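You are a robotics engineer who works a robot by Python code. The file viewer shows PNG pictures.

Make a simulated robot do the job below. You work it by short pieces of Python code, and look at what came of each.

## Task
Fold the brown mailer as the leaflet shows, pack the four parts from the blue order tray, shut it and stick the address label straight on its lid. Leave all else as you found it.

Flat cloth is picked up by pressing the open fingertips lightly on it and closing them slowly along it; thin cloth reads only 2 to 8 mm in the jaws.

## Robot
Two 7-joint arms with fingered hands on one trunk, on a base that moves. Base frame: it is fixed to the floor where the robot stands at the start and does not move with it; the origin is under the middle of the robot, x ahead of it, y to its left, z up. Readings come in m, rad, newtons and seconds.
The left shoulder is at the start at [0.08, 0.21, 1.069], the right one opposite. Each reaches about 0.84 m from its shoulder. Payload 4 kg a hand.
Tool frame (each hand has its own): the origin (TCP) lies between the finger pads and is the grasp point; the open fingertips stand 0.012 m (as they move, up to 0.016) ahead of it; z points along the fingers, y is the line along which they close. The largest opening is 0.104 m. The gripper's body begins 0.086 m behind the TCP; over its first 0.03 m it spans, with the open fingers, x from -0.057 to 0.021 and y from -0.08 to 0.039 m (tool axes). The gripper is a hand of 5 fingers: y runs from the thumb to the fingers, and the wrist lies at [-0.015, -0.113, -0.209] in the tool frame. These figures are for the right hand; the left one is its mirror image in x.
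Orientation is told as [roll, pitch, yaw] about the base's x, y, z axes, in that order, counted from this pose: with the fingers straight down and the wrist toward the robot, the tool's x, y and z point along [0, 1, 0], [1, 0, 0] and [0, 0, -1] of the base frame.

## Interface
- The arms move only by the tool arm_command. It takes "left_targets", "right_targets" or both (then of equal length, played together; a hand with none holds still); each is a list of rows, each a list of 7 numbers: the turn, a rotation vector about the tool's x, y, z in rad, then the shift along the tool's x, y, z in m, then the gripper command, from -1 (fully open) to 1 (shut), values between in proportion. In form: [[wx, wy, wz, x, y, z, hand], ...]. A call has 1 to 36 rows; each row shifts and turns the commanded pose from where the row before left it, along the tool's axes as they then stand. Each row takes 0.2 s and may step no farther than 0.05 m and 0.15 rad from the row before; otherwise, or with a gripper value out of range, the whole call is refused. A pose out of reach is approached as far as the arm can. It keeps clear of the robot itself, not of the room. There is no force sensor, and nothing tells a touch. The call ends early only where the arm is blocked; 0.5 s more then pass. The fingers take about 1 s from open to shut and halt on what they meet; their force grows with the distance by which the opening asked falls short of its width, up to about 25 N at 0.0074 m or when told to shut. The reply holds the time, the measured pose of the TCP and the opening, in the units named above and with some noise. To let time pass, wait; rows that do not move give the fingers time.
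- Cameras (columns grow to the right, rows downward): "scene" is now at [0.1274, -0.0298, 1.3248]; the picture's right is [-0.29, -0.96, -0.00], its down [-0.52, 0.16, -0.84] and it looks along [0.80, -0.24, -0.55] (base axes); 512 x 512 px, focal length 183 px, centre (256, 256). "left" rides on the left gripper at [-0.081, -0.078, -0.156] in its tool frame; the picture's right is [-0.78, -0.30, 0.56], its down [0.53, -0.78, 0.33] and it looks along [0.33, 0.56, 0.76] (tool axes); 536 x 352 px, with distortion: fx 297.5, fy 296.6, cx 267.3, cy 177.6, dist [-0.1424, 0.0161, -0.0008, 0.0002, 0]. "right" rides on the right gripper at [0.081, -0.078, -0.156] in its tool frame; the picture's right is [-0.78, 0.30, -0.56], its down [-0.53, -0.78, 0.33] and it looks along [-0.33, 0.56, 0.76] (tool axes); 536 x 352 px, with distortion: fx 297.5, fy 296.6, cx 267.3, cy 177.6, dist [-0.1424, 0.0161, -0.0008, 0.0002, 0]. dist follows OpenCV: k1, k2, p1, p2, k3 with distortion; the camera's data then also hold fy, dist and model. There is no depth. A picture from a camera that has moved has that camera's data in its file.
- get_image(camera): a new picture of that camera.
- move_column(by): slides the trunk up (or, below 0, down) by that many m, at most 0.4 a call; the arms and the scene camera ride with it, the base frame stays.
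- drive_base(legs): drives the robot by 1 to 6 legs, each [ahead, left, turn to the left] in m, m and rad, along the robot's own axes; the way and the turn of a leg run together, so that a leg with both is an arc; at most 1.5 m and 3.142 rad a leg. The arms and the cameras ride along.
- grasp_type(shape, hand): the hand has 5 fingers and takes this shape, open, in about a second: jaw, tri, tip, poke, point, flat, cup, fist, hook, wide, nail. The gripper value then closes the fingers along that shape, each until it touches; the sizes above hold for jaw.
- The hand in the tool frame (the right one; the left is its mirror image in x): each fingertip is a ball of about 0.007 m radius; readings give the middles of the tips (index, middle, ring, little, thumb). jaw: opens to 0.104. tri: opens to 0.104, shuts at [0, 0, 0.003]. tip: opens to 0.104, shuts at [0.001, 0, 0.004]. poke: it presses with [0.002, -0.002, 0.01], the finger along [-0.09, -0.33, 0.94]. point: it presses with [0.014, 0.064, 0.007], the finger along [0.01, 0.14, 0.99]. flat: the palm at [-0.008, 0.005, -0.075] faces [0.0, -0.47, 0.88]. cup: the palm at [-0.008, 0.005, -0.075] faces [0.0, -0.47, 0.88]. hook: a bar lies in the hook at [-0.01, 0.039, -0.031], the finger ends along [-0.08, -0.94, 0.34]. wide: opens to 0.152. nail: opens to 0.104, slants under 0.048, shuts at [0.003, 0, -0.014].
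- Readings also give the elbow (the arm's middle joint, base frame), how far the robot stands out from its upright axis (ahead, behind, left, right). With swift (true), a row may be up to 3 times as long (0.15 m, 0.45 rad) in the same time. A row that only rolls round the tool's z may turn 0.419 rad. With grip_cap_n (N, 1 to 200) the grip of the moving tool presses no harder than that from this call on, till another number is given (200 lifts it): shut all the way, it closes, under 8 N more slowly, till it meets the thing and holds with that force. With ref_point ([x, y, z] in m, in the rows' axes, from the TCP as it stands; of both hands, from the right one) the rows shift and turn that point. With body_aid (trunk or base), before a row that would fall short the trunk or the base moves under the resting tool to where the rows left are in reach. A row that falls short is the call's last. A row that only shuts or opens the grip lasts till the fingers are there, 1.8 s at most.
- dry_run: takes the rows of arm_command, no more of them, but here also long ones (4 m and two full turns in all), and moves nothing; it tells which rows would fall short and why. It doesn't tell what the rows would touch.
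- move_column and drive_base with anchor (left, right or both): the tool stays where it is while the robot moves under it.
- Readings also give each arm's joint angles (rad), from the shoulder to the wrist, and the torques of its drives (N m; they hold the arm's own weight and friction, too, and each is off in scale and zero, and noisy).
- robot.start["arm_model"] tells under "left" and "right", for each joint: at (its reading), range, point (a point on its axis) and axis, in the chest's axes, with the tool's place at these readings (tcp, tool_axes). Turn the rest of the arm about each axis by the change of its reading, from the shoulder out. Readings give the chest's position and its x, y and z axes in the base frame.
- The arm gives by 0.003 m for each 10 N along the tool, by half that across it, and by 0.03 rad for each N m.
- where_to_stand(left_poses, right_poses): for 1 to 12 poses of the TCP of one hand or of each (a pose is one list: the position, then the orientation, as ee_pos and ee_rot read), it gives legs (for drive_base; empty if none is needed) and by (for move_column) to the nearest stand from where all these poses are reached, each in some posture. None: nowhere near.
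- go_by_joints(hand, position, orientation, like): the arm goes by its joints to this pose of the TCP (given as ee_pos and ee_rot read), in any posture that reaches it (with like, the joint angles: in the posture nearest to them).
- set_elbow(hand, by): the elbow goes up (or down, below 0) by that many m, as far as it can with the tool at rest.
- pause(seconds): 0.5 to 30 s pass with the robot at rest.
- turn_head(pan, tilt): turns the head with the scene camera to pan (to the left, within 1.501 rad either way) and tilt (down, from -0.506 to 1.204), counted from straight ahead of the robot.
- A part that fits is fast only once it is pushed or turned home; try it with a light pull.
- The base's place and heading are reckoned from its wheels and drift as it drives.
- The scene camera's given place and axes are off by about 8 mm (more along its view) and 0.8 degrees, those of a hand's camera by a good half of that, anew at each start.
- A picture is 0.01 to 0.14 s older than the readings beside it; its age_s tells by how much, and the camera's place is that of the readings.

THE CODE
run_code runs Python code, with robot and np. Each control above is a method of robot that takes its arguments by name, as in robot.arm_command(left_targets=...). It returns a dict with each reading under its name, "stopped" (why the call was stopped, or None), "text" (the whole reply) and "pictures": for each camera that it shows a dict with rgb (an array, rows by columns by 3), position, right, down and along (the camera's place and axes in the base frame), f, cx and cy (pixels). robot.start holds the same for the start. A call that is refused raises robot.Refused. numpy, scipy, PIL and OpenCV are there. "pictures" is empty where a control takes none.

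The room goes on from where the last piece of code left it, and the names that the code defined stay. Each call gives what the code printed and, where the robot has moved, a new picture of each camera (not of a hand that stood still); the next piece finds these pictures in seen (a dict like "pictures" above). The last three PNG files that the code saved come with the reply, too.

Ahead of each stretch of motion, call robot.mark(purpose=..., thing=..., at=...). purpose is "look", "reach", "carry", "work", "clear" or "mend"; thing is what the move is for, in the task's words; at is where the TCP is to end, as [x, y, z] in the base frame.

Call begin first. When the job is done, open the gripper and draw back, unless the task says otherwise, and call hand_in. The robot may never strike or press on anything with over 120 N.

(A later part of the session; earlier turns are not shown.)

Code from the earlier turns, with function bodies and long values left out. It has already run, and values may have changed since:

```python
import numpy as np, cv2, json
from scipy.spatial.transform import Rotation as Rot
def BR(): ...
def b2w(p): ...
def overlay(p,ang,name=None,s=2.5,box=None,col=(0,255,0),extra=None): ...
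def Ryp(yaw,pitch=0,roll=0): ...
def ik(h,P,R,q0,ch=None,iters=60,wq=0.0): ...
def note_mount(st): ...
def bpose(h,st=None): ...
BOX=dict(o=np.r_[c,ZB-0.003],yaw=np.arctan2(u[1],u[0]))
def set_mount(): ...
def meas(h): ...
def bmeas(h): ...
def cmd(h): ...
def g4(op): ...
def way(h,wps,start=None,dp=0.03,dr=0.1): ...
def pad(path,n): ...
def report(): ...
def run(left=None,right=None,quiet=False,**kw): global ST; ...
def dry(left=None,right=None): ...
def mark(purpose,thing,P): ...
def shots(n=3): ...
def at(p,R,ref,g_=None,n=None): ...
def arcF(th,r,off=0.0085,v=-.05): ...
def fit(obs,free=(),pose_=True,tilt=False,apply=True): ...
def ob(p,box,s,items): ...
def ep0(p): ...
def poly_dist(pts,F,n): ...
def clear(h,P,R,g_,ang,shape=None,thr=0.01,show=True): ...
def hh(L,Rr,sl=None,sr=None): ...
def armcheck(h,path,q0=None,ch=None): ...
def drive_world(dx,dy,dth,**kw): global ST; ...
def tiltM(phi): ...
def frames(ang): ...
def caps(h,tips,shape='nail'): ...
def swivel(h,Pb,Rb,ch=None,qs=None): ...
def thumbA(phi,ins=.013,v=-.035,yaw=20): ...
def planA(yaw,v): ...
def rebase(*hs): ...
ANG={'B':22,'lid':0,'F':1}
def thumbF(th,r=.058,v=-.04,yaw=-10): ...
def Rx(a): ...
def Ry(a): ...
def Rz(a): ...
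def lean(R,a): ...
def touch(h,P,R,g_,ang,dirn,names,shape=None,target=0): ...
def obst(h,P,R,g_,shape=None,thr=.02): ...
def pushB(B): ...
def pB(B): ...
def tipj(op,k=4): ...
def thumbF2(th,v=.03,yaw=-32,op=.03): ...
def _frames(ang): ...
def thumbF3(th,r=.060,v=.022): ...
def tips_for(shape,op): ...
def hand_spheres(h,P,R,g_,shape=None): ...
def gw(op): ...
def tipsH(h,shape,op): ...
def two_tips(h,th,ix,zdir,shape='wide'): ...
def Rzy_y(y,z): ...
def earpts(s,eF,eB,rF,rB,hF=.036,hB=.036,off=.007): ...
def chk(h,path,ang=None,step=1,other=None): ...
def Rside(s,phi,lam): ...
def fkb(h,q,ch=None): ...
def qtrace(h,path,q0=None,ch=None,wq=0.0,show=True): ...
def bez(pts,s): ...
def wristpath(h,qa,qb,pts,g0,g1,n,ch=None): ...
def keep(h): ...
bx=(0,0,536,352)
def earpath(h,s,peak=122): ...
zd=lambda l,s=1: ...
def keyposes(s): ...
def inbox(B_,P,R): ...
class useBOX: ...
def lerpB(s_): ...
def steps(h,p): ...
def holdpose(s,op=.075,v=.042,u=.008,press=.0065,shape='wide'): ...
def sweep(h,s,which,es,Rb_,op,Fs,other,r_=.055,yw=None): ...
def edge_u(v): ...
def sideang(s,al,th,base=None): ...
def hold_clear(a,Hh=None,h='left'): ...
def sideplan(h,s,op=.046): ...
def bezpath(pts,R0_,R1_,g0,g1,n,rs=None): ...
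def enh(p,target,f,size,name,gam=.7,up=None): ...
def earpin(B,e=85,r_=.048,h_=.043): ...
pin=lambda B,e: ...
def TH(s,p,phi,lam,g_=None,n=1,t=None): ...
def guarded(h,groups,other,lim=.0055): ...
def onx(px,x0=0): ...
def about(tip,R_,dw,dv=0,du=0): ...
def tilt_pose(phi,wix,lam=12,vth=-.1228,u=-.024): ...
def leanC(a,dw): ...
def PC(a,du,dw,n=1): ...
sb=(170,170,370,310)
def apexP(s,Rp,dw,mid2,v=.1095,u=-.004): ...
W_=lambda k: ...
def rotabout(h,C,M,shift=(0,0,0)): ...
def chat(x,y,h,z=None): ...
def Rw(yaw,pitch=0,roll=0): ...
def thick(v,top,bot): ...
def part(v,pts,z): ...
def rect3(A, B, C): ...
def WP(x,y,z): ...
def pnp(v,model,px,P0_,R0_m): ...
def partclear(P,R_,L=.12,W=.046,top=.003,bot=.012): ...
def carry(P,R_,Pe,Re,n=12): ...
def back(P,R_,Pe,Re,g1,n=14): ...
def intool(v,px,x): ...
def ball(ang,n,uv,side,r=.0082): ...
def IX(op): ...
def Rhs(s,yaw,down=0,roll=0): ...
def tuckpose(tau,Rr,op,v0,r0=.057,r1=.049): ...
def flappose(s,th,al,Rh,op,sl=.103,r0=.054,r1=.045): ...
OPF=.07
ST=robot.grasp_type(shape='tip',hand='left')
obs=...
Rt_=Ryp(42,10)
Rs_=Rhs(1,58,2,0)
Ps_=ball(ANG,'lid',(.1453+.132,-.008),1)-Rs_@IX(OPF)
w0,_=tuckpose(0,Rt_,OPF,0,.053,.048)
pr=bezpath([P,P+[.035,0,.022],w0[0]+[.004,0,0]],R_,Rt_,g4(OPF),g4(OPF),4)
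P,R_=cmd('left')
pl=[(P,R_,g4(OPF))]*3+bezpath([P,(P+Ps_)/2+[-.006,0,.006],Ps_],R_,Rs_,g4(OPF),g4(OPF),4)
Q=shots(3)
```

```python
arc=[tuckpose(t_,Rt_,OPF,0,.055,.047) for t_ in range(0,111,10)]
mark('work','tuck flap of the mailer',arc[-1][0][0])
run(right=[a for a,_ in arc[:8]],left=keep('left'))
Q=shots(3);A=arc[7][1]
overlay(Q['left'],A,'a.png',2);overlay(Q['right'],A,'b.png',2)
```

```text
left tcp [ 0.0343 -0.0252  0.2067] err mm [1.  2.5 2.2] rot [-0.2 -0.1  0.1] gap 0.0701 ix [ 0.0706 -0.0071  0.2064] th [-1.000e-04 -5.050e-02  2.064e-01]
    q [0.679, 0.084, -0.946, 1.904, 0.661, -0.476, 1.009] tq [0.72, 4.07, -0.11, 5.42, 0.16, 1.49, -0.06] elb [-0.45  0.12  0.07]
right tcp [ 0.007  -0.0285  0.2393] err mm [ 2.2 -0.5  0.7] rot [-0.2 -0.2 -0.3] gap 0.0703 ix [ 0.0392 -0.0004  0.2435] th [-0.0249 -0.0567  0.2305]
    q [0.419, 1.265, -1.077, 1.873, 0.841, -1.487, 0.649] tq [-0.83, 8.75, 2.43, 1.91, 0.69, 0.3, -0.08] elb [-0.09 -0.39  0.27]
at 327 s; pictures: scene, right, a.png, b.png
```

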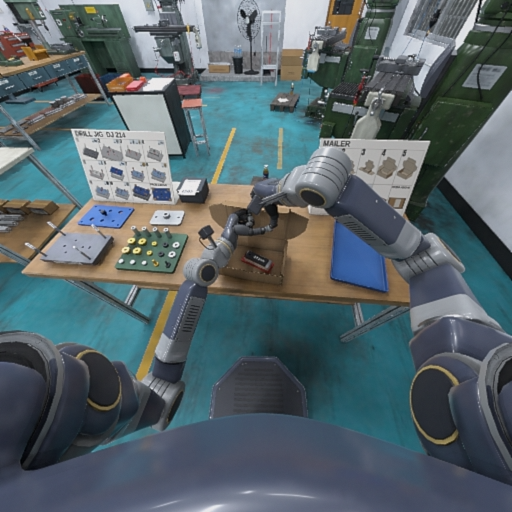

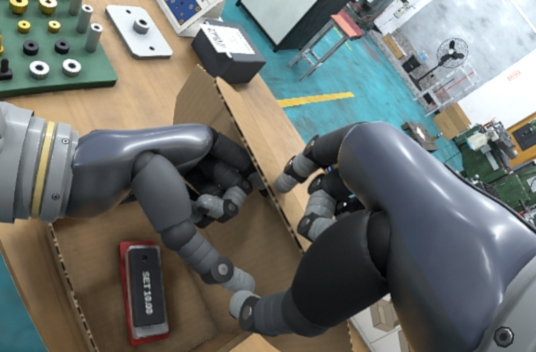

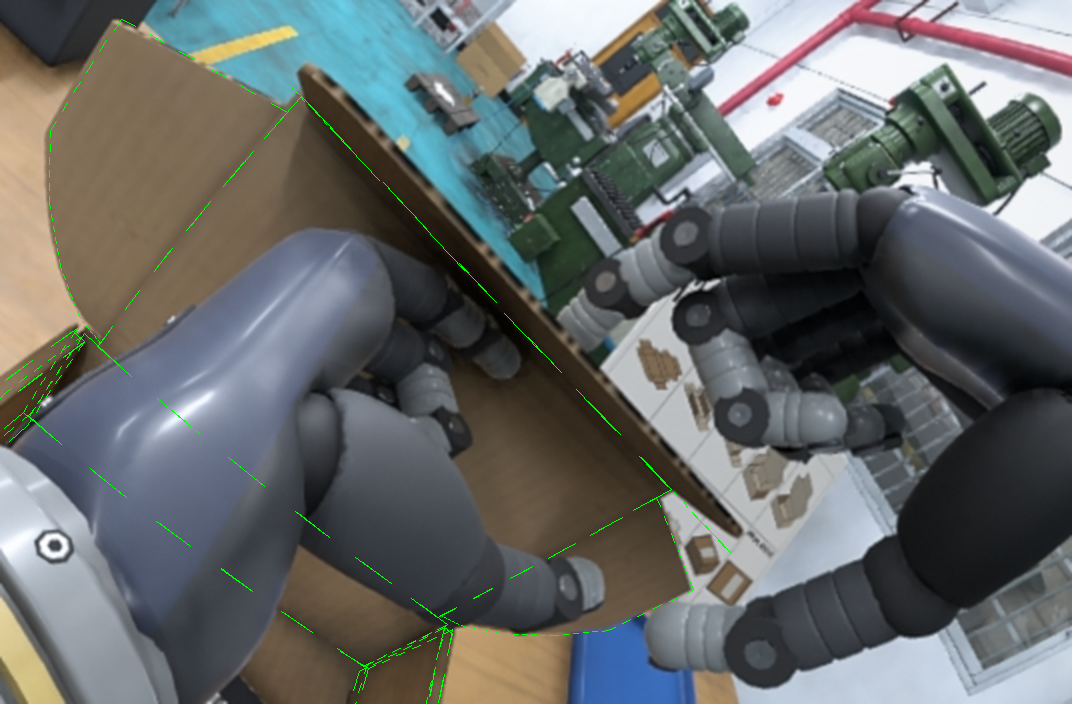

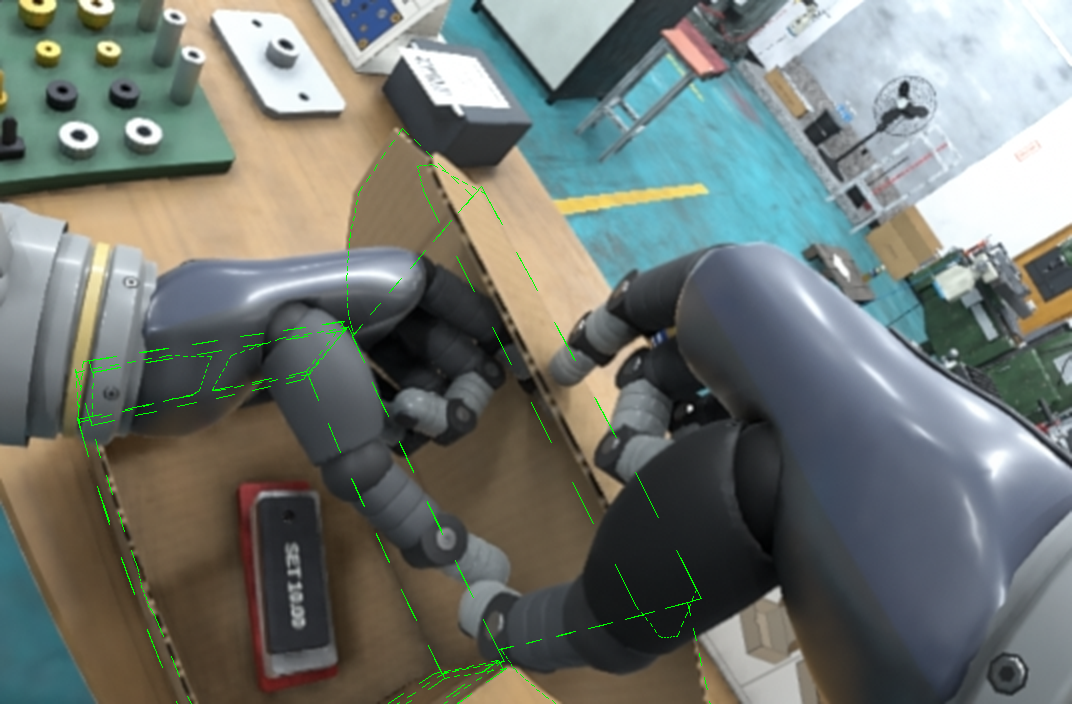

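```python
def ixw(p,Rh,op=OPF): return np.array(p,float)-Rh@IX(op)
RfL=Rhs(1,84,30,0);RfR=Rhs(-1,84,30,0)
fL,_=flappose(1,0,-1,RfL,OPF,sl=.10);fR,_=flappose(-1,0,-1,RfR,OPF,sl=.10)
P,R_=cmd('left')
pl=[(P+[-.002,.002,-.012],R_,g4(OPF))]
pl+=bezpath([pl[0][0],pl[0][0]+[-.02,.04,-.03],np.array([-.03,.16,.175]),np.array([.01,.235,.18]),fL[0]+[.015,.06,.012],fL[0]+[.005,0,0]],R_,RfL,g4(OPF),g4(OPF),19)
pr=[a for a,_ in arc[8:]]
pr+=bezpath([pr[-1][0],pr[-1][0]+[-.005,-.01,.07],np.array([.0,-.15,.29]),np.array([.04,-.25,.23]),fR[0]+[.015,-.06,.02],fR[0]+[.005,0,0]],Rt_,RfR,g4(OPF),g4(OPF),16)
print(len(pl),len(pr),steps('left',pl),steps('right',pr))
TA=[72,82,92,100,75]+[62]*20
for i,(a,b) in enumerate(zip(pl,pr)):
    A=dict(ANG);A['tuck']=TA[i];print(i,np.round(a[0],3),np.round(b[0],3),{k:v[0] for k,v in clear('left',*a,A).items()},{k:v[0] for k,v in clear('right',*b,A).items()},obst('left',*a),obst('right',*b),hh(a,b))
dry(left=pl,right=pr)
```

```text
20 20 (np.float64(0.024), np.float64(0.035)) (np.float64(0.023), np.float64(0.079))
0 [ 0.031 -0.026  0.192] [ 0.002 -0.028  0.231] {'lid': 1} {'tuck': -7} {} {} 19
1 [ 0.026 -0.013  0.186] [ 0.    -0.028  0.222] {'lid': 7} {'tuck': -7} {} {} 24
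2 [0.02  0.005 0.181] [ 0.    -0.028  0.214] {} {'tuck': -7} {} {} 32
3 [0.014 0.026 0.178] [ 0.002 -0.028  0.206] {'tuck': 9} {'tuck': -8} {} {} 43
4 [0.009 0.048 0.176] [ 0.    -0.035  0.226] {} {'tuck': -8} {} {} 76
5 [0.005 0.072 0.175] [ 0.    -0.048  0.241] {} {'tuck': -5} {} {} 109
6 [0.003 0.095 0.174] [ 0.001 -0.066  0.251] {} {'tuck': 5} {} {} 147
7 [0.002 0.117 0.175] [ 0.003 -0.087  0.258] {} {} {} {} 188
8 [0.003 0.137 0.175] [ 0.007 -0.109  0.26 ] {} {} {} {} 228
9 [0.005 0.156 0.176] [ 0.011 -0.131  0.259] {} {} {} {} 267
10 [0.009 0.171 0.177] [ 0.017 -0.152  0.254] {} {} {} {} 302
11 [0.015 0.183 0.178] [ 0.023 -0.171  0.248] {} {} {} {} 332
12 [0.021 0.192 0.179] [ 0.029 -0.186  0.239] {} {} {} {} 356
13 [0.027 0.197 0.18 ] [ 0.035 -0.196  0.229] {} {} {} {} 372
14 [0.034 0.199 0.18 ] [ 0.041 -0.202  0.219] {} {} {} {} 380
15 [0.04  0.197 0.18 ] [ 0.045 -0.203  0.208] {} {} {} {} 377
16 [0.045 0.192 0.179] [ 0.049 -0.198  0.198] {} {} {} {} 365
17 [0.048 0.183 0.178] [ 0.051 -0.188  0.189] {} {} {} {} 345
18 [0.05  0.171 0.176] [ 0.051 -0.174  0.18 ] {'dL': 7} {'dR': 8} {} {} 318
19 [0.049 0.157 0.174] [ 0.049 -0.157  0.174] {'dL': 4} {'dR': 4} {} {} 285
every row is in reach
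left
at 327 s; pictures: scene
```

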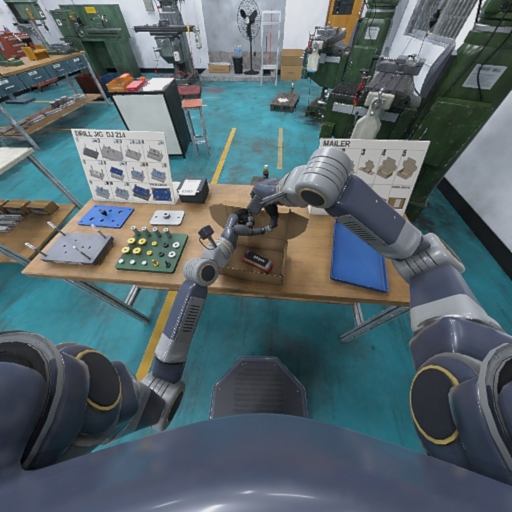

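```python
run(left=pl[:4],right=pr[:4])
Q=shots(3);A=dict(ANG);A['tuck']=100
overlay(Q['left'],A,'a.png',2);overlay(Q['right'],A,'b.png',2)
```

```text
left tcp [0.0151 0.03   0.1786] err mm [1.3 4.2 1. ] rot [-0.2 -0.4  0.4] gap 0.0752 ix [0.0589 0.0493 0.1779] th [-0.0209  0.007   0.1772]
    q [0.859, 0.026, -0.834, 1.885, 1.08, -0.74, 0.515] tq [-0.61, 3.19, -1.11, 6.28, 0.97, 0.87, -0.09] elb [-0.46  0.1   0.07]
right tcp [-0.0003 -0.0266  0.2086] err mm [-1.9  1.4  2.6] rot [-0.  -0.2  0.4] gap 0.07 ix [ 2.670e-02 -1.000e-04  2.124e-01] th [-0.0319 -0.0552  0.1996]
    q [0.445, 1.176, -1.147, 1.906, 0.763, -1.431, 0.646] tq [1.33, 7.89, 1.68, 0.09, -0.48, -0.3, 0.01] elb [-0.1  -0.4   0.25]
at 328 s; pictures: scene, right, left, a.png, b.png
```

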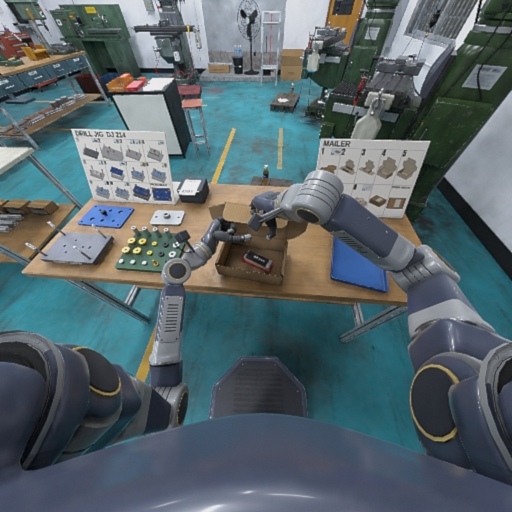

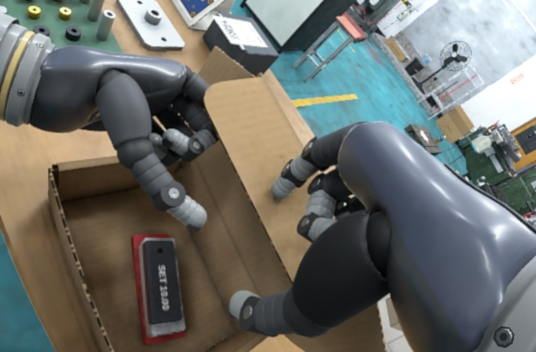

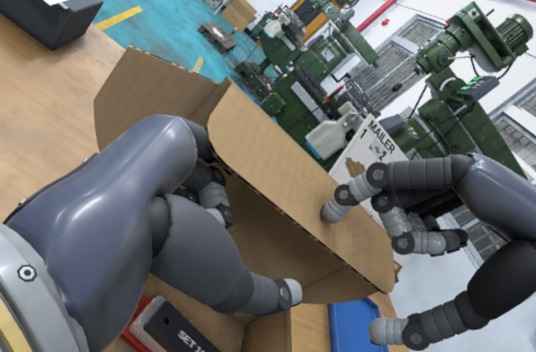

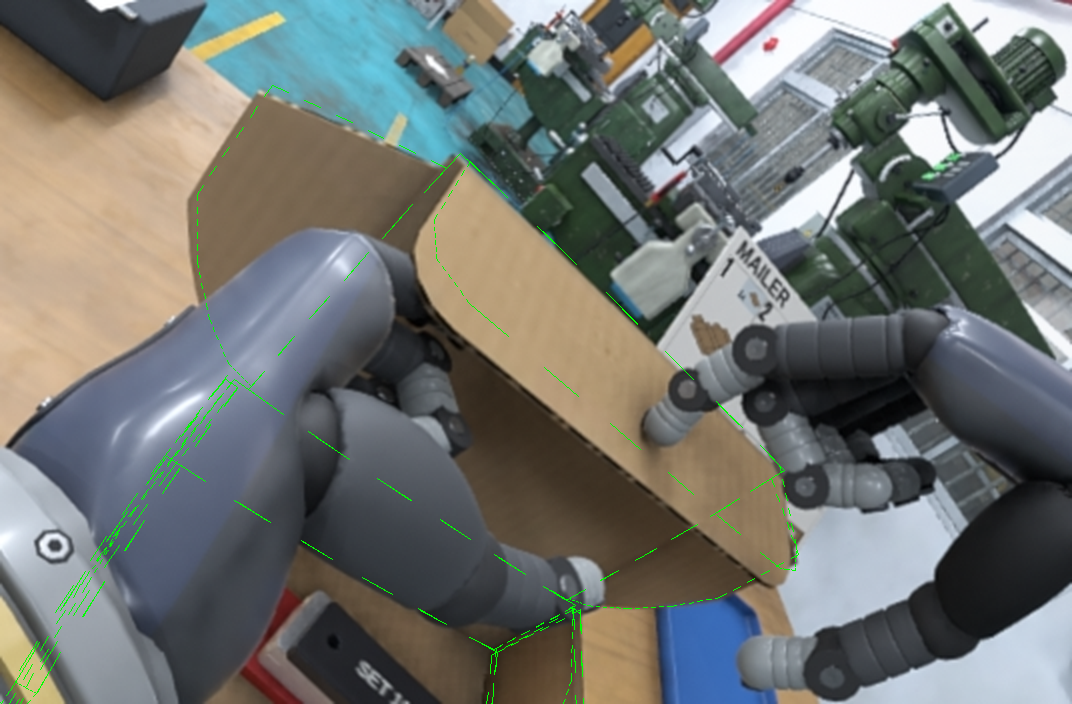

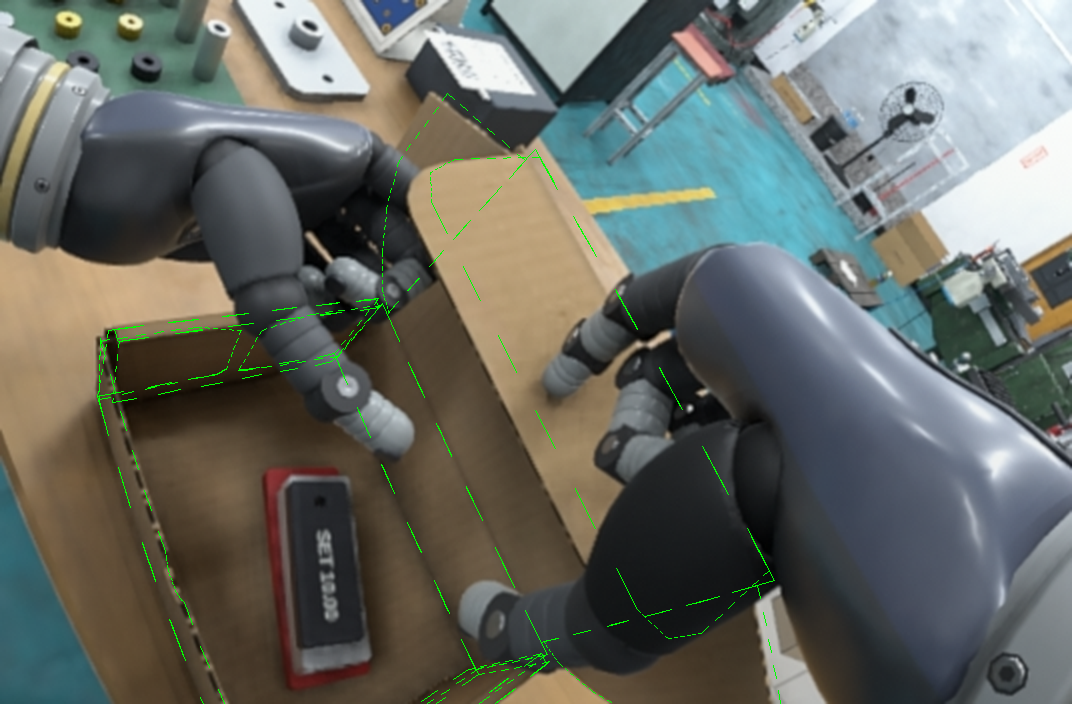

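```python
pr2=[arc[9][0],arc[7][0]]
pr2+=bezpath([pr2[-1][0],pr2[-1][0]+[.005,-.01,.045],np.array([.01,-.15,.29]),np.array([.04,-.23,.23]),fR[0]+[.004,-.036,.004]],Rt_,RfR,g4(OPF),g4(OPF),11)
P,R_=cmd('left')
pl2=bezpath([P,P+[-.025,.07,-.008],np.array([-.01,.2,.178]),fL[0]+[.004,.036,.002]],R_,RfL,g4(OPF),g4(OPF),13)
print(steps('left',pl2),steps('right',pr2));A=dict(ANG);A.update(tuck=70,lid=4)
print([{k:v[0] for k,v in clear('left',*a,A).items()} for a in pl2],[{k:v[0] for k,v in clear('right',*a,A).items()} for a in pr2])
mark('reach','dust flaps of the mailer',pr2[-1][0])
run(left=pl2,right=pr2)
Q=shots(3);ANG.update(tuck=65,lid=2)
overlay(Q['left'],ANG,'a.png',2);overlay(Q['right'],ANG,'b.png',2);overlay(Q['scene'],ANG,'c.png',5,sb)
```

```text
(np.float64(0.018), np.float64(0.043)) (np.float64(0.026), np.float64(0.115))
[{}, {}, {}, {}, {}, {}, {}, {}, {}, {}, {}, {}, {}] [{'tuck': -6}, {'tuck': 6}, {}, {}, {}, {}, {}, {}, {}, {}, {}, {}, {}]
left tcp [0.0506 0.1968 0.1772] err mm [2.6 4.2 1.7] rot [-0.1 -0.6  0.4] gap 0.0715 ix [0.0925 0.1983 0.1757] th [0.0085 0.1894 0.1751]
    q [0.894, 0.819, -0.737, 1.286, 1.55, -1.276, 0.182] tq [0.04, 8.93, 1.7, 4.94, 1.02, 0.58, -0.02] elb [-0.35  0.29  0.15]
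right tcp [ 0.0482 -0.1918  0.1769] err mm [ 0.2  0.8 -0.6] rot [-0.5  0.4  0. ] gap 0.0705 ix [ 0.0899 -0.1938  0.1753] th [ 0.005  -0.1861  0.1767]
    q [1.08, 0.353, -0.806, 1.967, 0.969, -1.225, 0.656] tq [0.38, 5.12, 1.1, 4.59, 0.66, 0.94, 0.01] elb [-0.32 -0.39  0.08]
at 332 s; pictures: scene, right, left, a.png, b.png, c.png
```

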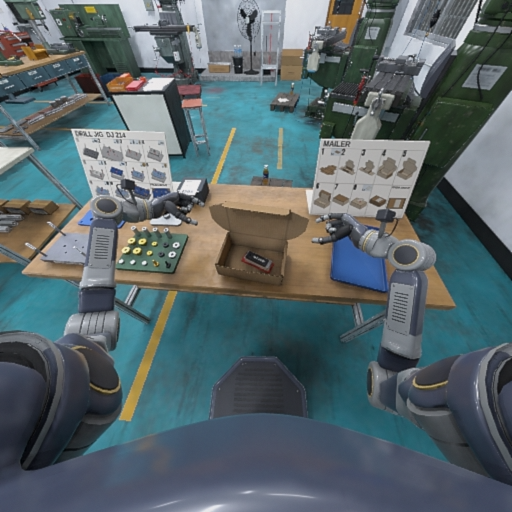

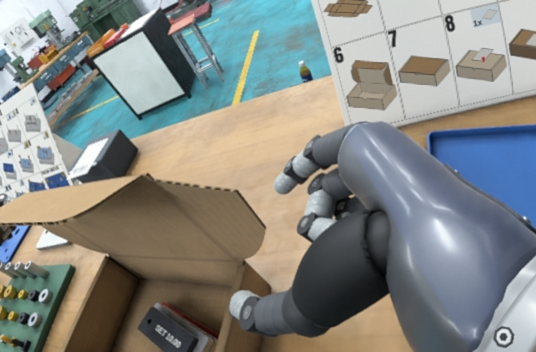

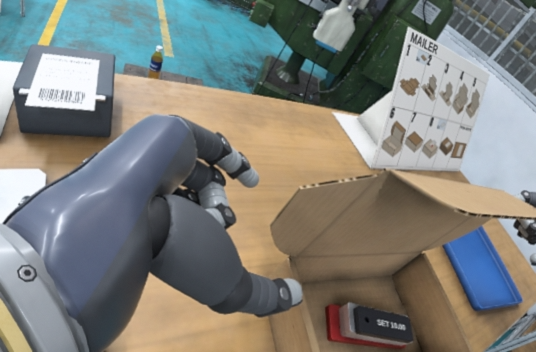

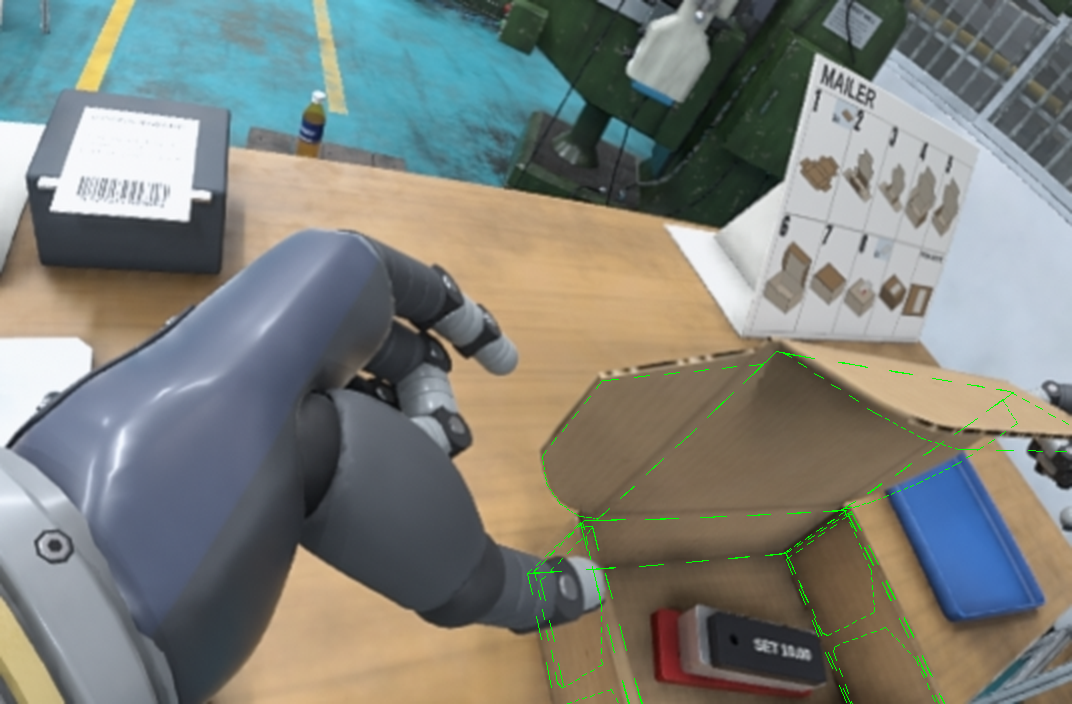

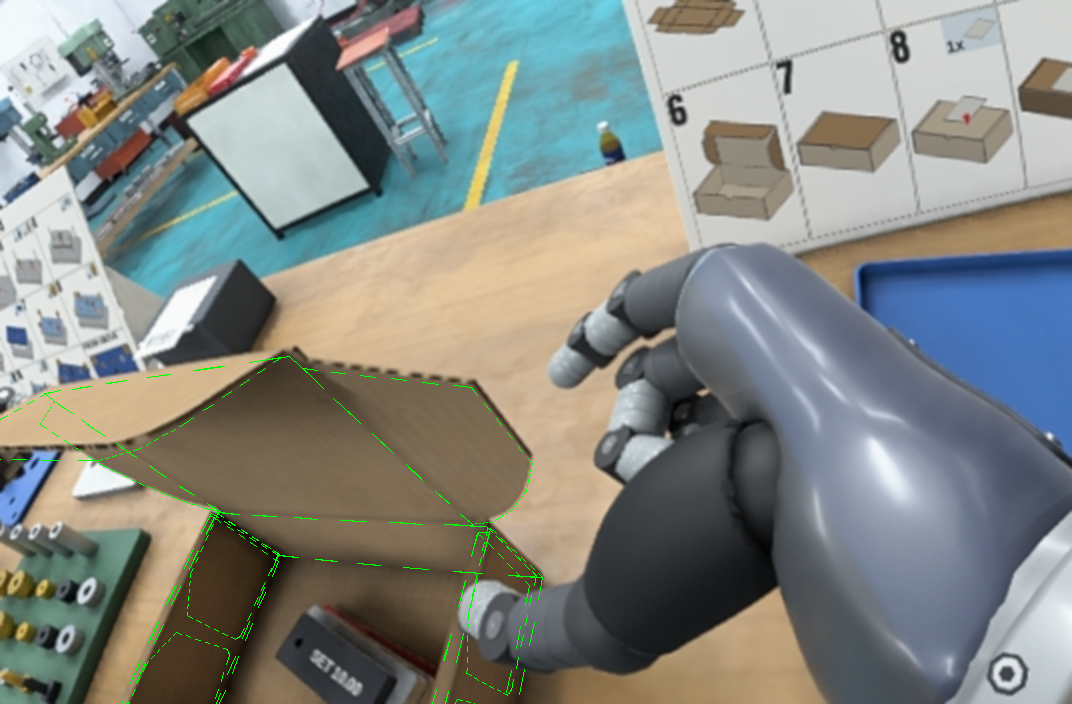

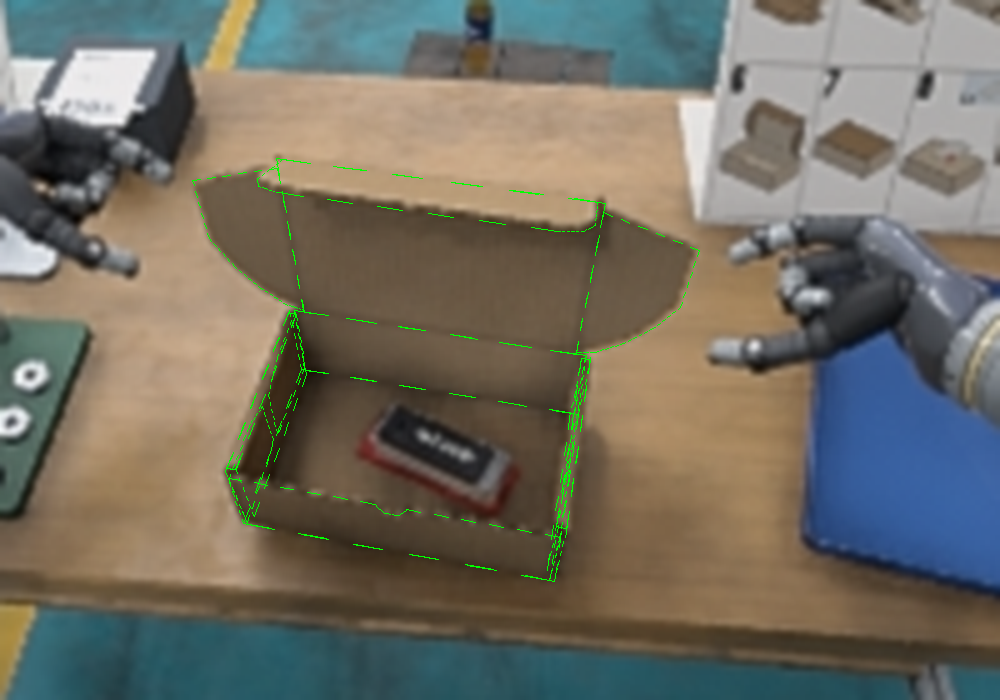

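```python
Qlab2=shots(8)
rebase('left','right');ANG.update(tuck=62,lid=2)
def FP(s,th,al=1.,sl=.088): return flappose(s,th,al,RfL if s>0 else RfR,OPF,sl=sl,r0=.053,r1=.043)
pl=way('left',[(FP(1,0)[0][0]+[.004,0,0],RfL,None,2)])+[FP(1,t_)[0] for t_ in range(5,66,10)]
pr=way('right',[(FP(-1,0)[0][0]+[.006,0,0],RfR,None,4)])
print(steps('left',pl),steps('right',pr))
mark('work','dust flaps of the mailer',FP(1,97)[0][0])
run(left=pl,right=pr)
Q=shots(3);A=dict(ANG);A['dL']=60
overlay(Q['left'],A,'a.png',2);overlay(Q['right'],A,'b.png',2);overlay(Q['scene'],A,'c.png',5,sb)
```

```text
(np.float64(0.022), np.float64(0.006)) (np.float64(0.01), np.float64(0.003))
left tcp [-0.0069  0.1291  0.1615] err mm [-0.7 -0.6  0.5] rot [ 0.2 -0.   0.1] gap 0.0718 ix [0.035  0.1304 0.1596] th [-0.049   0.1219  0.1597]
    q [1.018, 0.576, -0.838, 1.646, 1.389, -1.283, 0.321] tq [-1.19, 6.6, 0.26, 4.59, 1.27, 0.27, -0.12] elb [-0.4   0.25  0.11]
right tcp [ 0.0487 -0.1572  0.1623] err mm [ 2.  -1.6  0.5] rot [-0.5 -0.  -0. ] gap 0.0705 ix [ 0.0904 -0.1592  0.1609] th [ 0.0056 -0.1515  0.1618]
    q [1.031, 0.298, -0.881, 1.963, 0.864, -1.129, 0.691] tq [-0.49, 4.49, 0.61, 4.89, 0.44, 1.11, 0.0] elb [-0.32 -0.38  0.08]
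at 334 s; pictures: scene, right, left, a.png, b.png, c.png
```

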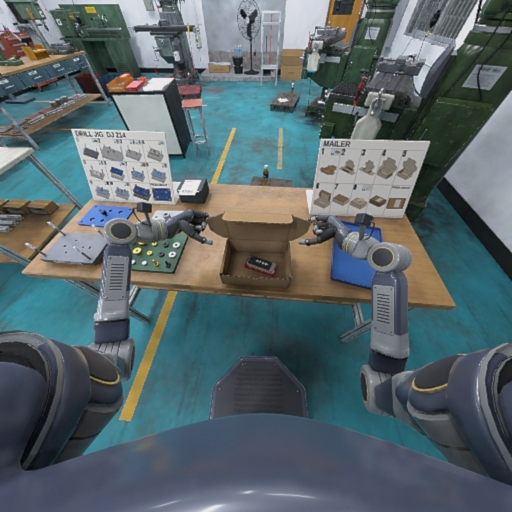

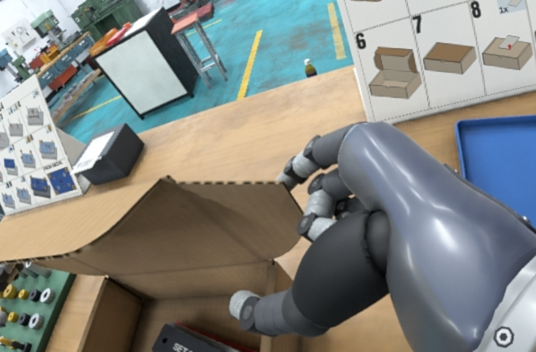

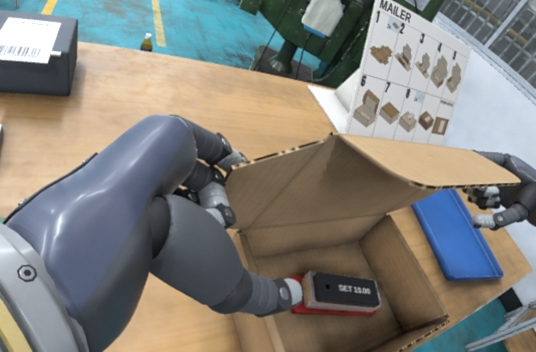

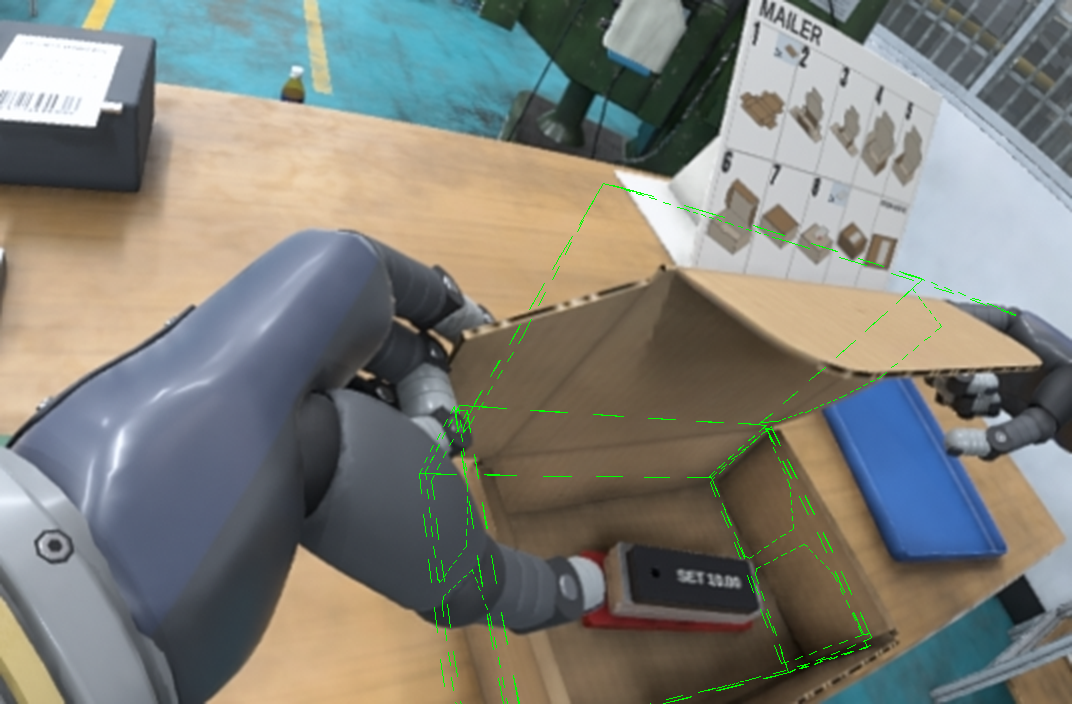

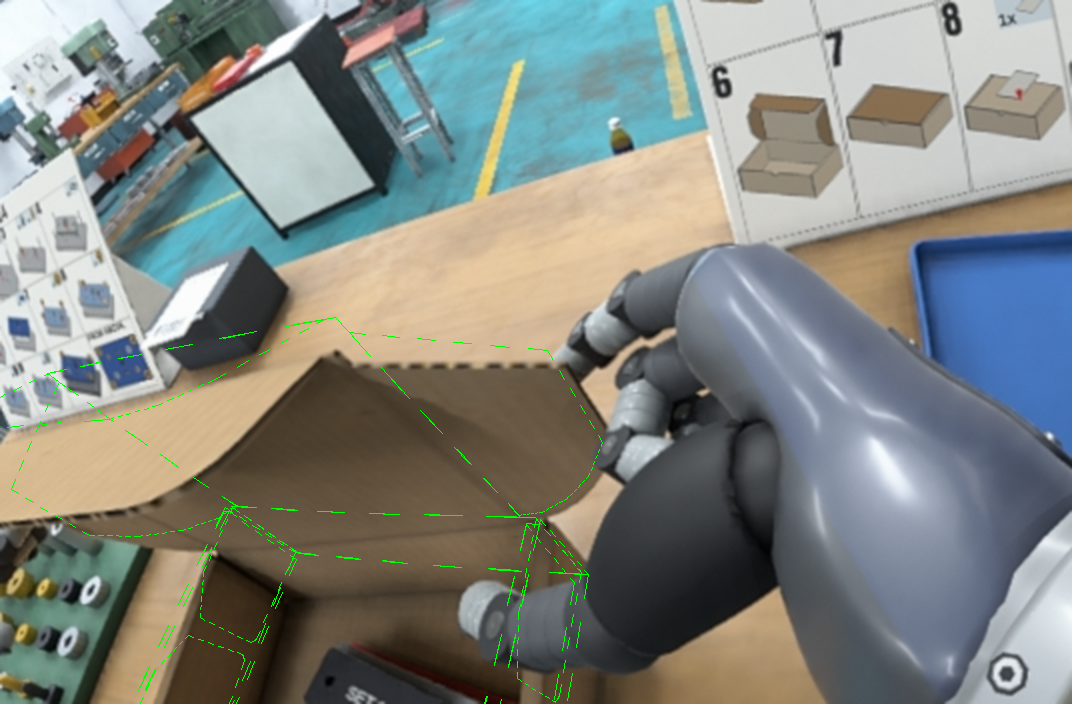

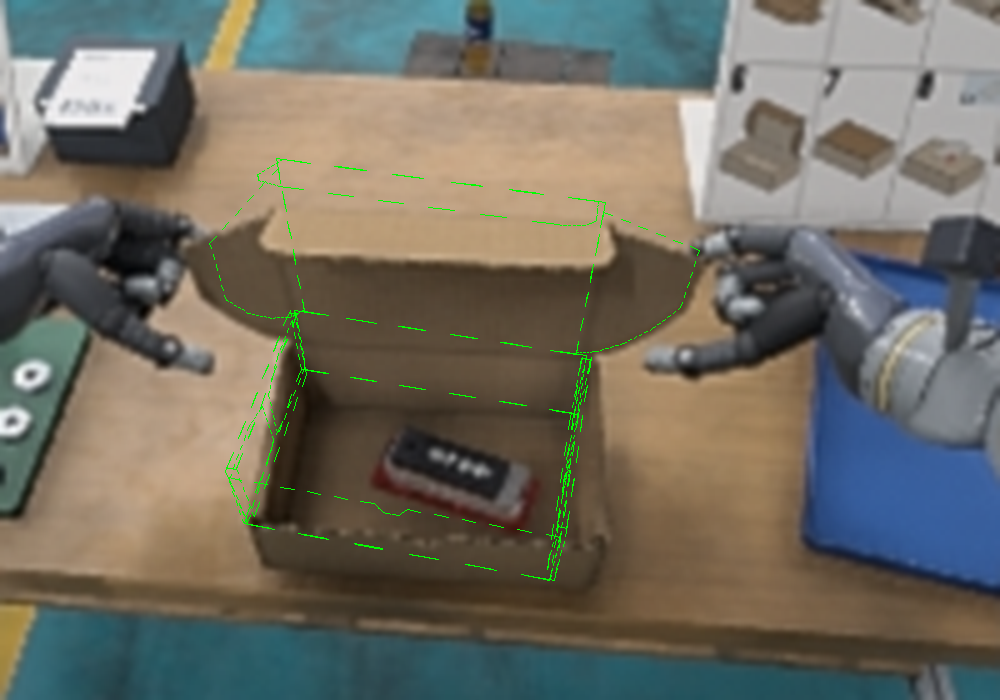

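```python
BOX['yaw']+=.1;BOX['o']=BOX['o']+[-.015,-.01,0];ANG.update(lid=7,dL=15,dR=0)
obs=ob(Q['left'],bx,2,[((462,337),'dL',(.263,.167),0),((665,268),'lid',(.2906,.1044),0),((474,461),'B',(.1453,.112),0),((895,632),'F',(-.146,-.112),0),((900,374),'tuck',((.355,.05),(.355,-.05)),0),((1000,370),'tuck',((.355,.05),(.355,-.05)),0),((776,430),'B',(.1453,-.112),0)])
obs+=ob(Q['right'],bx,2,[((566,366),'dR',(.263,-.167),0),((337,353),'lid',(.2906,-.1044),0),((214,553),'B',(.1453,.112),0),((288,600),'IL',(.0685,.263),-.0013),((60,517),'tuck',((.355,.05),(.355,-.05)),0)])
obs+=ob(Q['scene'],sb,5,[((247,522),'F',(-.146,.112),0),((607,545),'F',(-.146,-.112),0),((180,242),'dL',(.263,.167)),((706,262),'dR',(.263,-.167))])
fit(obs,('B','lid','tuck','dL','dR'),apply=True);print(BOX,edge_u(.115),edge_u(-.115))
overlay(Q['left'],ANG,'a.png',2);overlay(Q['right'],ANG,'b.png',2);report()
```

```text
shift mm (box) [-0.8 -3.7 -0. ] dyaw 2.16 tilt [0. 0.] {'B': np.float64(91.6), 'lid': np.float64(3.9), 'tuck': np.float64(65.5), 'dL': np.float64(7.4), 'dR': np.float64(1.7)} res [ 0.9 -0.5 -1.2  0.7  4.  -0.1 -0.6  1.2 -0.1  0.6 -1.8 -0.9 -0.8  0.
 -1.5 -0.4  0.5  0.1  0.4 -0.4 -0.3  1.6 -0.2 -1.2 -0.8 -0.6  0.6  0.6
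 -0.2]
{'o': array([ 0.66820525, -0.2732502 ,  0.84990399]), 'yaw': np.float64(-0.02089347879699731)} -0.09306871289413698 -0.09699939216281721
left tcp [0.0266 0.1428 0.1615] err mm [-0.8 -0.5  0.5] rot [ 0.2 -0.   0.1] gap 0.0718 ix [0.0683 0.1383 0.1596] th [-0.016   0.1415  0.1597]
    q [1.018, 0.576, -0.838, 1.646, 1.389, -1.283, 0.321] tq [-1.19, 6.6, 0.26, 4.59, 1.27, 0.27, -0.12] elb [-0.35  0.31  0.11]
right tcp [ 0.0424 -0.1485  0.1623] err mm [ 1.8 -1.9  0.5] rot [-0.5  0.1 -0. ] gap 0.0705 ix [ 0.0834 -0.1561  0.1609] th [ 0.0005 -0.1368  0.1618]
    q [1.031, 0.298, -0.881, 1.963, 0.864, -1.129, 0.691] tq [-0.49, 4.49, 0.61, 4.89, 0.44, 1.11, 0.0] elb [-0.36 -0.32  0.08]
at 334 s; pictures: a.png, b.png
```

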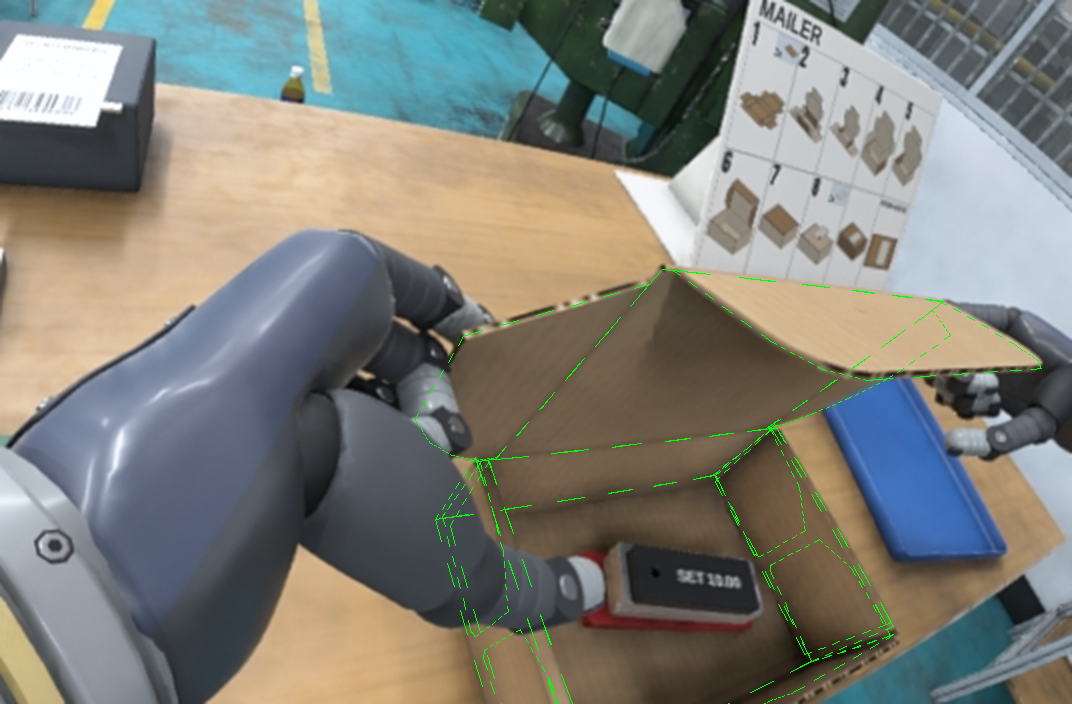

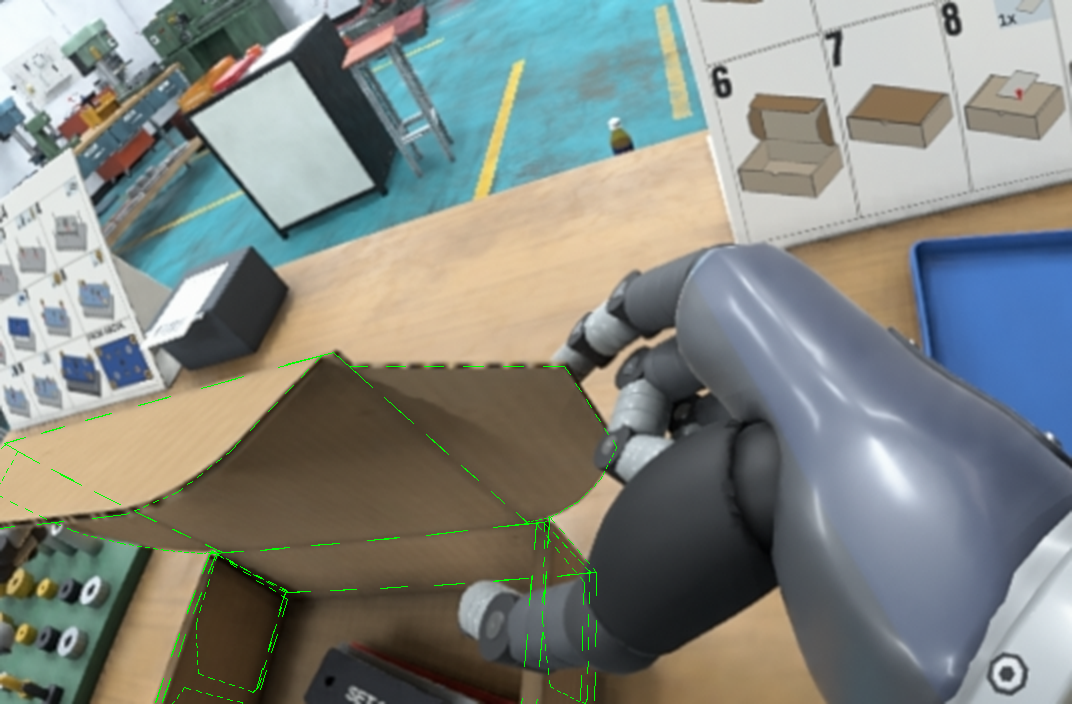

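```python
def pinchpose(s,th,al,yaw,dn,op,sl=.097,r=.048,roll=0):
    A=dict(ANG);A.update(dL=th,dR=th,lid=al+90-ANG['B']);Rh=Rhs(s,yaw,dn,roll)
    return (ball(A,'dL' if s>0 else 'dR',(.1453+sl,s*(.1044+r)),0)-Rh@np.array([0,0,.003]),Rh,g4(op)),A
ANG.update(B=91,lid=2,dL=2,dR=1,tuck=65)
for dn0,dn1,rl in((25,25,0),(20,12,0),(25,15,15),(20,10,25)):
    print('--',dn0,dn1,rl)
    SEQ=[(2,3,66,dn0,0),(15,3,58,dn0,0),(35,3,48,dn0,.3),(65,3,34,dn0,.7),(95,3,21,dn0,1),(95,22,21,(dn0+dn1)/2,1),(94,44,22,dn1,1)]
    qs={h:np.array(ST[h+'_joint angles']) for h in('left','right')}
    for th,al,yw,dn,k in SEQ:
        o=[];W={}
        for h,s in(('left',1),('right',-1)):
            w_,A=pinchpose(s,th,al,yw,dn,.003,roll=rl*k);W[h]=w_;qs[h],e,m,el=ik(h,b2w(w_[0]),BR()@w_[1],qs[h],wq=.1);o+=[round(m,2),np.round(qs[h],1)]
        print(th,al,*o,{k:v[0] for k,v in clear('left',*W['left'],A).items()},hh(W['left'],W['right']))
```

```text
-- 25 25 0
2 3 0.74 [ 1.   0.4 -0.8  1.8  0.9 -1.   0.7] 0.61 [ 0.9  0.2 -0.8  2.   0.7 -1.   0.8] {'dL': -1} 298
15 3 0.61 [ 1.   0.2 -0.8  2.   0.7 -1.   0.8] 0.5 [ 0.9  0.1 -0.8  2.1  0.4 -0.9  1. ] {'dL': 0} 289
35 3 0.48 [ 0.9  0.  -0.8  2.1  0.4 -0.9  1. ] 0.41 [ 0.8 -0.1 -0.9  2.2  0.  -0.9  1.2] {'dL': 0} 265
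65 3 0.39 [ 0.8 -0.1 -0.9  2.2 -0.3 -0.9  1.5] 0.4 [ 0.7 -0.1 -1.1  2.2 -0.7 -1.   1.8] {'dL': 0} 183
95 3 0.46 [ 0.6  0.  -1.2  2.1 -0.8 -1.2  2.1] 0.49 [ 0.3  0.2 -1.1  2.  -0.9 -1.5  2.3] {'dL': -1} 40
95 22 0.43 [ 0.7 -0.3 -1.1  2.1 -1.  -0.9  1.9] 0.52 [ 0.3 -0.  -1.1  2.  -1.1 -1.4  2.3] {'dL': -1} 40
94 44 0.46 [ 0.6 -0.5 -0.9  2.1 -1.1 -0.6  2. ] 0.55 [ 0.4 -0.4 -1.1  2.  -1.3 -1.   2.3] {'tuck': 8, 'dL': -1} 49
-- 20 12 0
2 3 0.77 [ 1.   0.3 -0.8  1.8  1.  -1.   0.6] 0.63 [ 1.   0.2 -0.8  1.9  0.8 -0.9  0.8] {'dL': -1} 299
15 3 0.64 [ 1.   0.2 -0.8  1.9  0.8 -0.9  0.7] 0.52 [ 0.9  0.  -0.8  2.   0.5 -0.9  0.9] {'dL': 0} 290
35 3 0.5 [ 0.9 -0.  -0.8  2.1  0.5 -0.8  0.9] 0.43 [ 0.8 -0.2 -0.8  2.1  0.1 -0.8  1.1] {'dL': 0} 266
65 3 0.41 [ 0.9 -0.2 -0.9  2.2 -0.2 -0.7  1.4] 0.42 [ 0.9 -0.4 -1.2  2.1 -0.6 -0.7  1.6] {'dL': 0} 196
95 3 0.48 [ 1.1 -0.4 -1.3  2.1 -1.  -0.7  1.8] 0.55 [ 1.1 -0.6 -1.4  2.  -1.4 -0.7  2.1] {'dL': -1} 44
95 22 0.48 [ 0.8 -0.6 -1.   2.1 -1.1 -0.5  2.1] 0.57 [ 0.7 -0.5 -1.2  2.  -1.5 -0.8  2.4] {'dL': -1} 46
94 44 0.25 [ 1.  -0.9 -0.8  2.  -1.1  0.1  2. ] 0.21 [ 0.3 -0.4 -0.9  1.9 -1.6 -0.8  2.8] {'F': 6, 'eFL': 8, 'SL': 4, 'TL': 5, 'IL': 10, 'dL': -1} 58
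-- 25 15 15
2 3 0.74 [ 1.   0.4 -0.8  1.8  0.9 -1.   0.7] 0.61 [ 0.9  0.2 -0.8  2.   0.7 -1.   0.8] {'dL': -1} 298
15 3 0.61 [ 1.   0.2 -0.8  2.   0.7 -1.   0.8] 0.5 [ 0.9  0.1 -0.8  2.1  0.4 -0.9  1. ] {'dL': 0} 289
35 3 0.49 [ 0.9  0.  -0.8  2.1  0.4 -0.9  0.9] 0.42 [ 0.8 -0.1 -0.8  2.1  0.1 -0.8  1.1] {'dL': 0} 267
65 3 0.41 [ 0.8 -0.2 -0.9  2.2 -0.2 -0.7  1.1] 0.41 [ 0.8 -0.3 -1.1  2.2 -0.6 -0.7  1.5] {'dL': 0} 167
95 3 0.47 [ 1.  -0.4 -1.2  2.1 -0.9 -0.6  1.6] 0.55 [ 1.  -0.5 -1.4  2.  -1.3 -0.7  1.9] {'dL': -2} 41
95 22 0.48 [ 0.9 -0.7 -0.9  2.1 -1.2 -0.2  1.8] 0.57 [ 0.6 -0.4 -1.1  2.  -1.6 -0.7  2.3] {'dL': -1} 48
94 44 0.28 [ 1.  -0.9 -0.7  2.  -1.   0.2  1.6] 0.29 [ 0.1 -0.4 -0.7  1.9 -1.7 -0.8  2.7] {'dL': -1} 63
-- 20 10 25
2 3 0.77 [ 1.   0.3 -0.8  1.8  1.  -1.   0.6] 0.63 [ 1.   0.2 -0.8  1.9  0.8 -0.9  0.8] {'dL': -1} 299
15 3 0.64 [ 1.   0.2 -0.8  1.9  0.8 -0.9  0.7] 0.52 [ 0.9  0.  -0.8  2.   0.5 -0.9  0.9] {'dL': 0} 290
35 3 0.53 [ 0.9 -0.1 -0.7  2.   0.6 -0.8  0.6] 0.45 [ 0.8 -0.2 -0.8  2.1  0.3 -0.6  0.8] {'dL': 0} 268
65 3 0.47 [ 0.9 -0.3 -0.8  2.1  0.2 -0.4  0.7] 0.46 [ 0.9 -0.5 -1.   2.1 -0.3 -0.3  1. ] {'dL': -1} 172
95 3 0.48 [ 1.1 -0.7 -1.1  2.  -0.3 -0.1  0.7] 0.17 [ 1.2 -1.  -1.1  2.  -0.6  0.1  0.8] {'dL': -2} 37
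95 22 0.47 [ 0.9 -0.7 -0.8  2.  -0.2  0.1  0.8] 0.22 [ 1.  -0.9 -0.9  1.9 -0.4  0.3  0.7] {'dL': -2} 42
94 44 0.51 [ 0.7 -0.6 -0.6  1.9 -0.1  0.4  0.8] 0.34 [ 0.9 -0.8 -0.8  1.8 -0.1  0.5  0.7] {'dL': -2} 55
at 334 s; pictures: none, as the robot has not moved
```

```python
rebase('left','right')
pp={}
for h,s in(('left',1),('right',-1)):
    w_,A=pinchpose(s,2,3,68,25,.03);P,R_=cmd(h);i0=P+R_@IX(OPF);i1=w_[0]+w_[1]@IX(.03);p=[]
    rv=Rot.from_matrix(R_.T@w_[1]).as_rotvec()
    for k in np.linspace(0,1,6)[1:]:
        Rk=R_@Rot.from_rotvec(rv*k).as_matrix();op=OPF+(.03-OPF)*min(1,1.25*k);ik_=bez([i0,np.array([i1[0]+.004,i0[1]+s*.004,i0[2]]),i1],k)
        p.append((ik_-Rk@IX(op),Rk,g4(op)))
    p.append(p[-1]);pp[h]=p;print(steps(h,p),[{k:v[0] for k,v in clear(h,*a,ANG).items()} for a in p])
mark('mend','dust flaps of the mailer',pp['right'][-1][0])
run(**pp)
Q=shots(3)
overlay(Q['left'],ANG,'a.png',2);overlay(Q['right'],ANG,'b.png',2)
```

```text
(np.float64(0.013), np.float64(0.085)) [{'dL': 0}, {'dL': 2}, {'dL': 4}, {'dL': 8}, {}, {}]
(np.float64(0.008), np.float64(0.034)) [{'dR': 7}, {'dR': 9}, {'dR': 9}, {'dR': 9}, {'dR': 8}, {'dR': 8}]
left tcp [0.0654 0.1531 0.1702] err mm [-0.2 -1.8 -0.1] rot [-0.1  0.1 -0.1] gap 0.0298 ix [0.0868 0.1579 0.1686] th [0.045  0.1419 0.1684]
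    q [1.026, 0.4, -0.852, 1.813, 1.012, -1.014, 0.674] tq [0.33, 5.66, 0.54, 4.98, 0.66, 0.88, -0.06] elb [-0.37  0.27  0.09]
right tcp [ 0.0643 -0.1559  0.1712] err mm [-1.3 -1.   1. ] rot [ 0.5 -0.3 -0.1] gap 0.0295 ix [ 0.0782 -0.1743  0.1786] th [ 0.0396 -0.1596  0.1797]
    q [0.993, 0.243, -0.857, 1.958, 0.77, -0.99, 0.801] tq [0.74, 4.5, 0.26, 5.45, 0.48, 1.08, 0.0] elb [-0.36 -0.3   0.07]
at 336 s; pictures: scene, right, left, a.png, b.png
```

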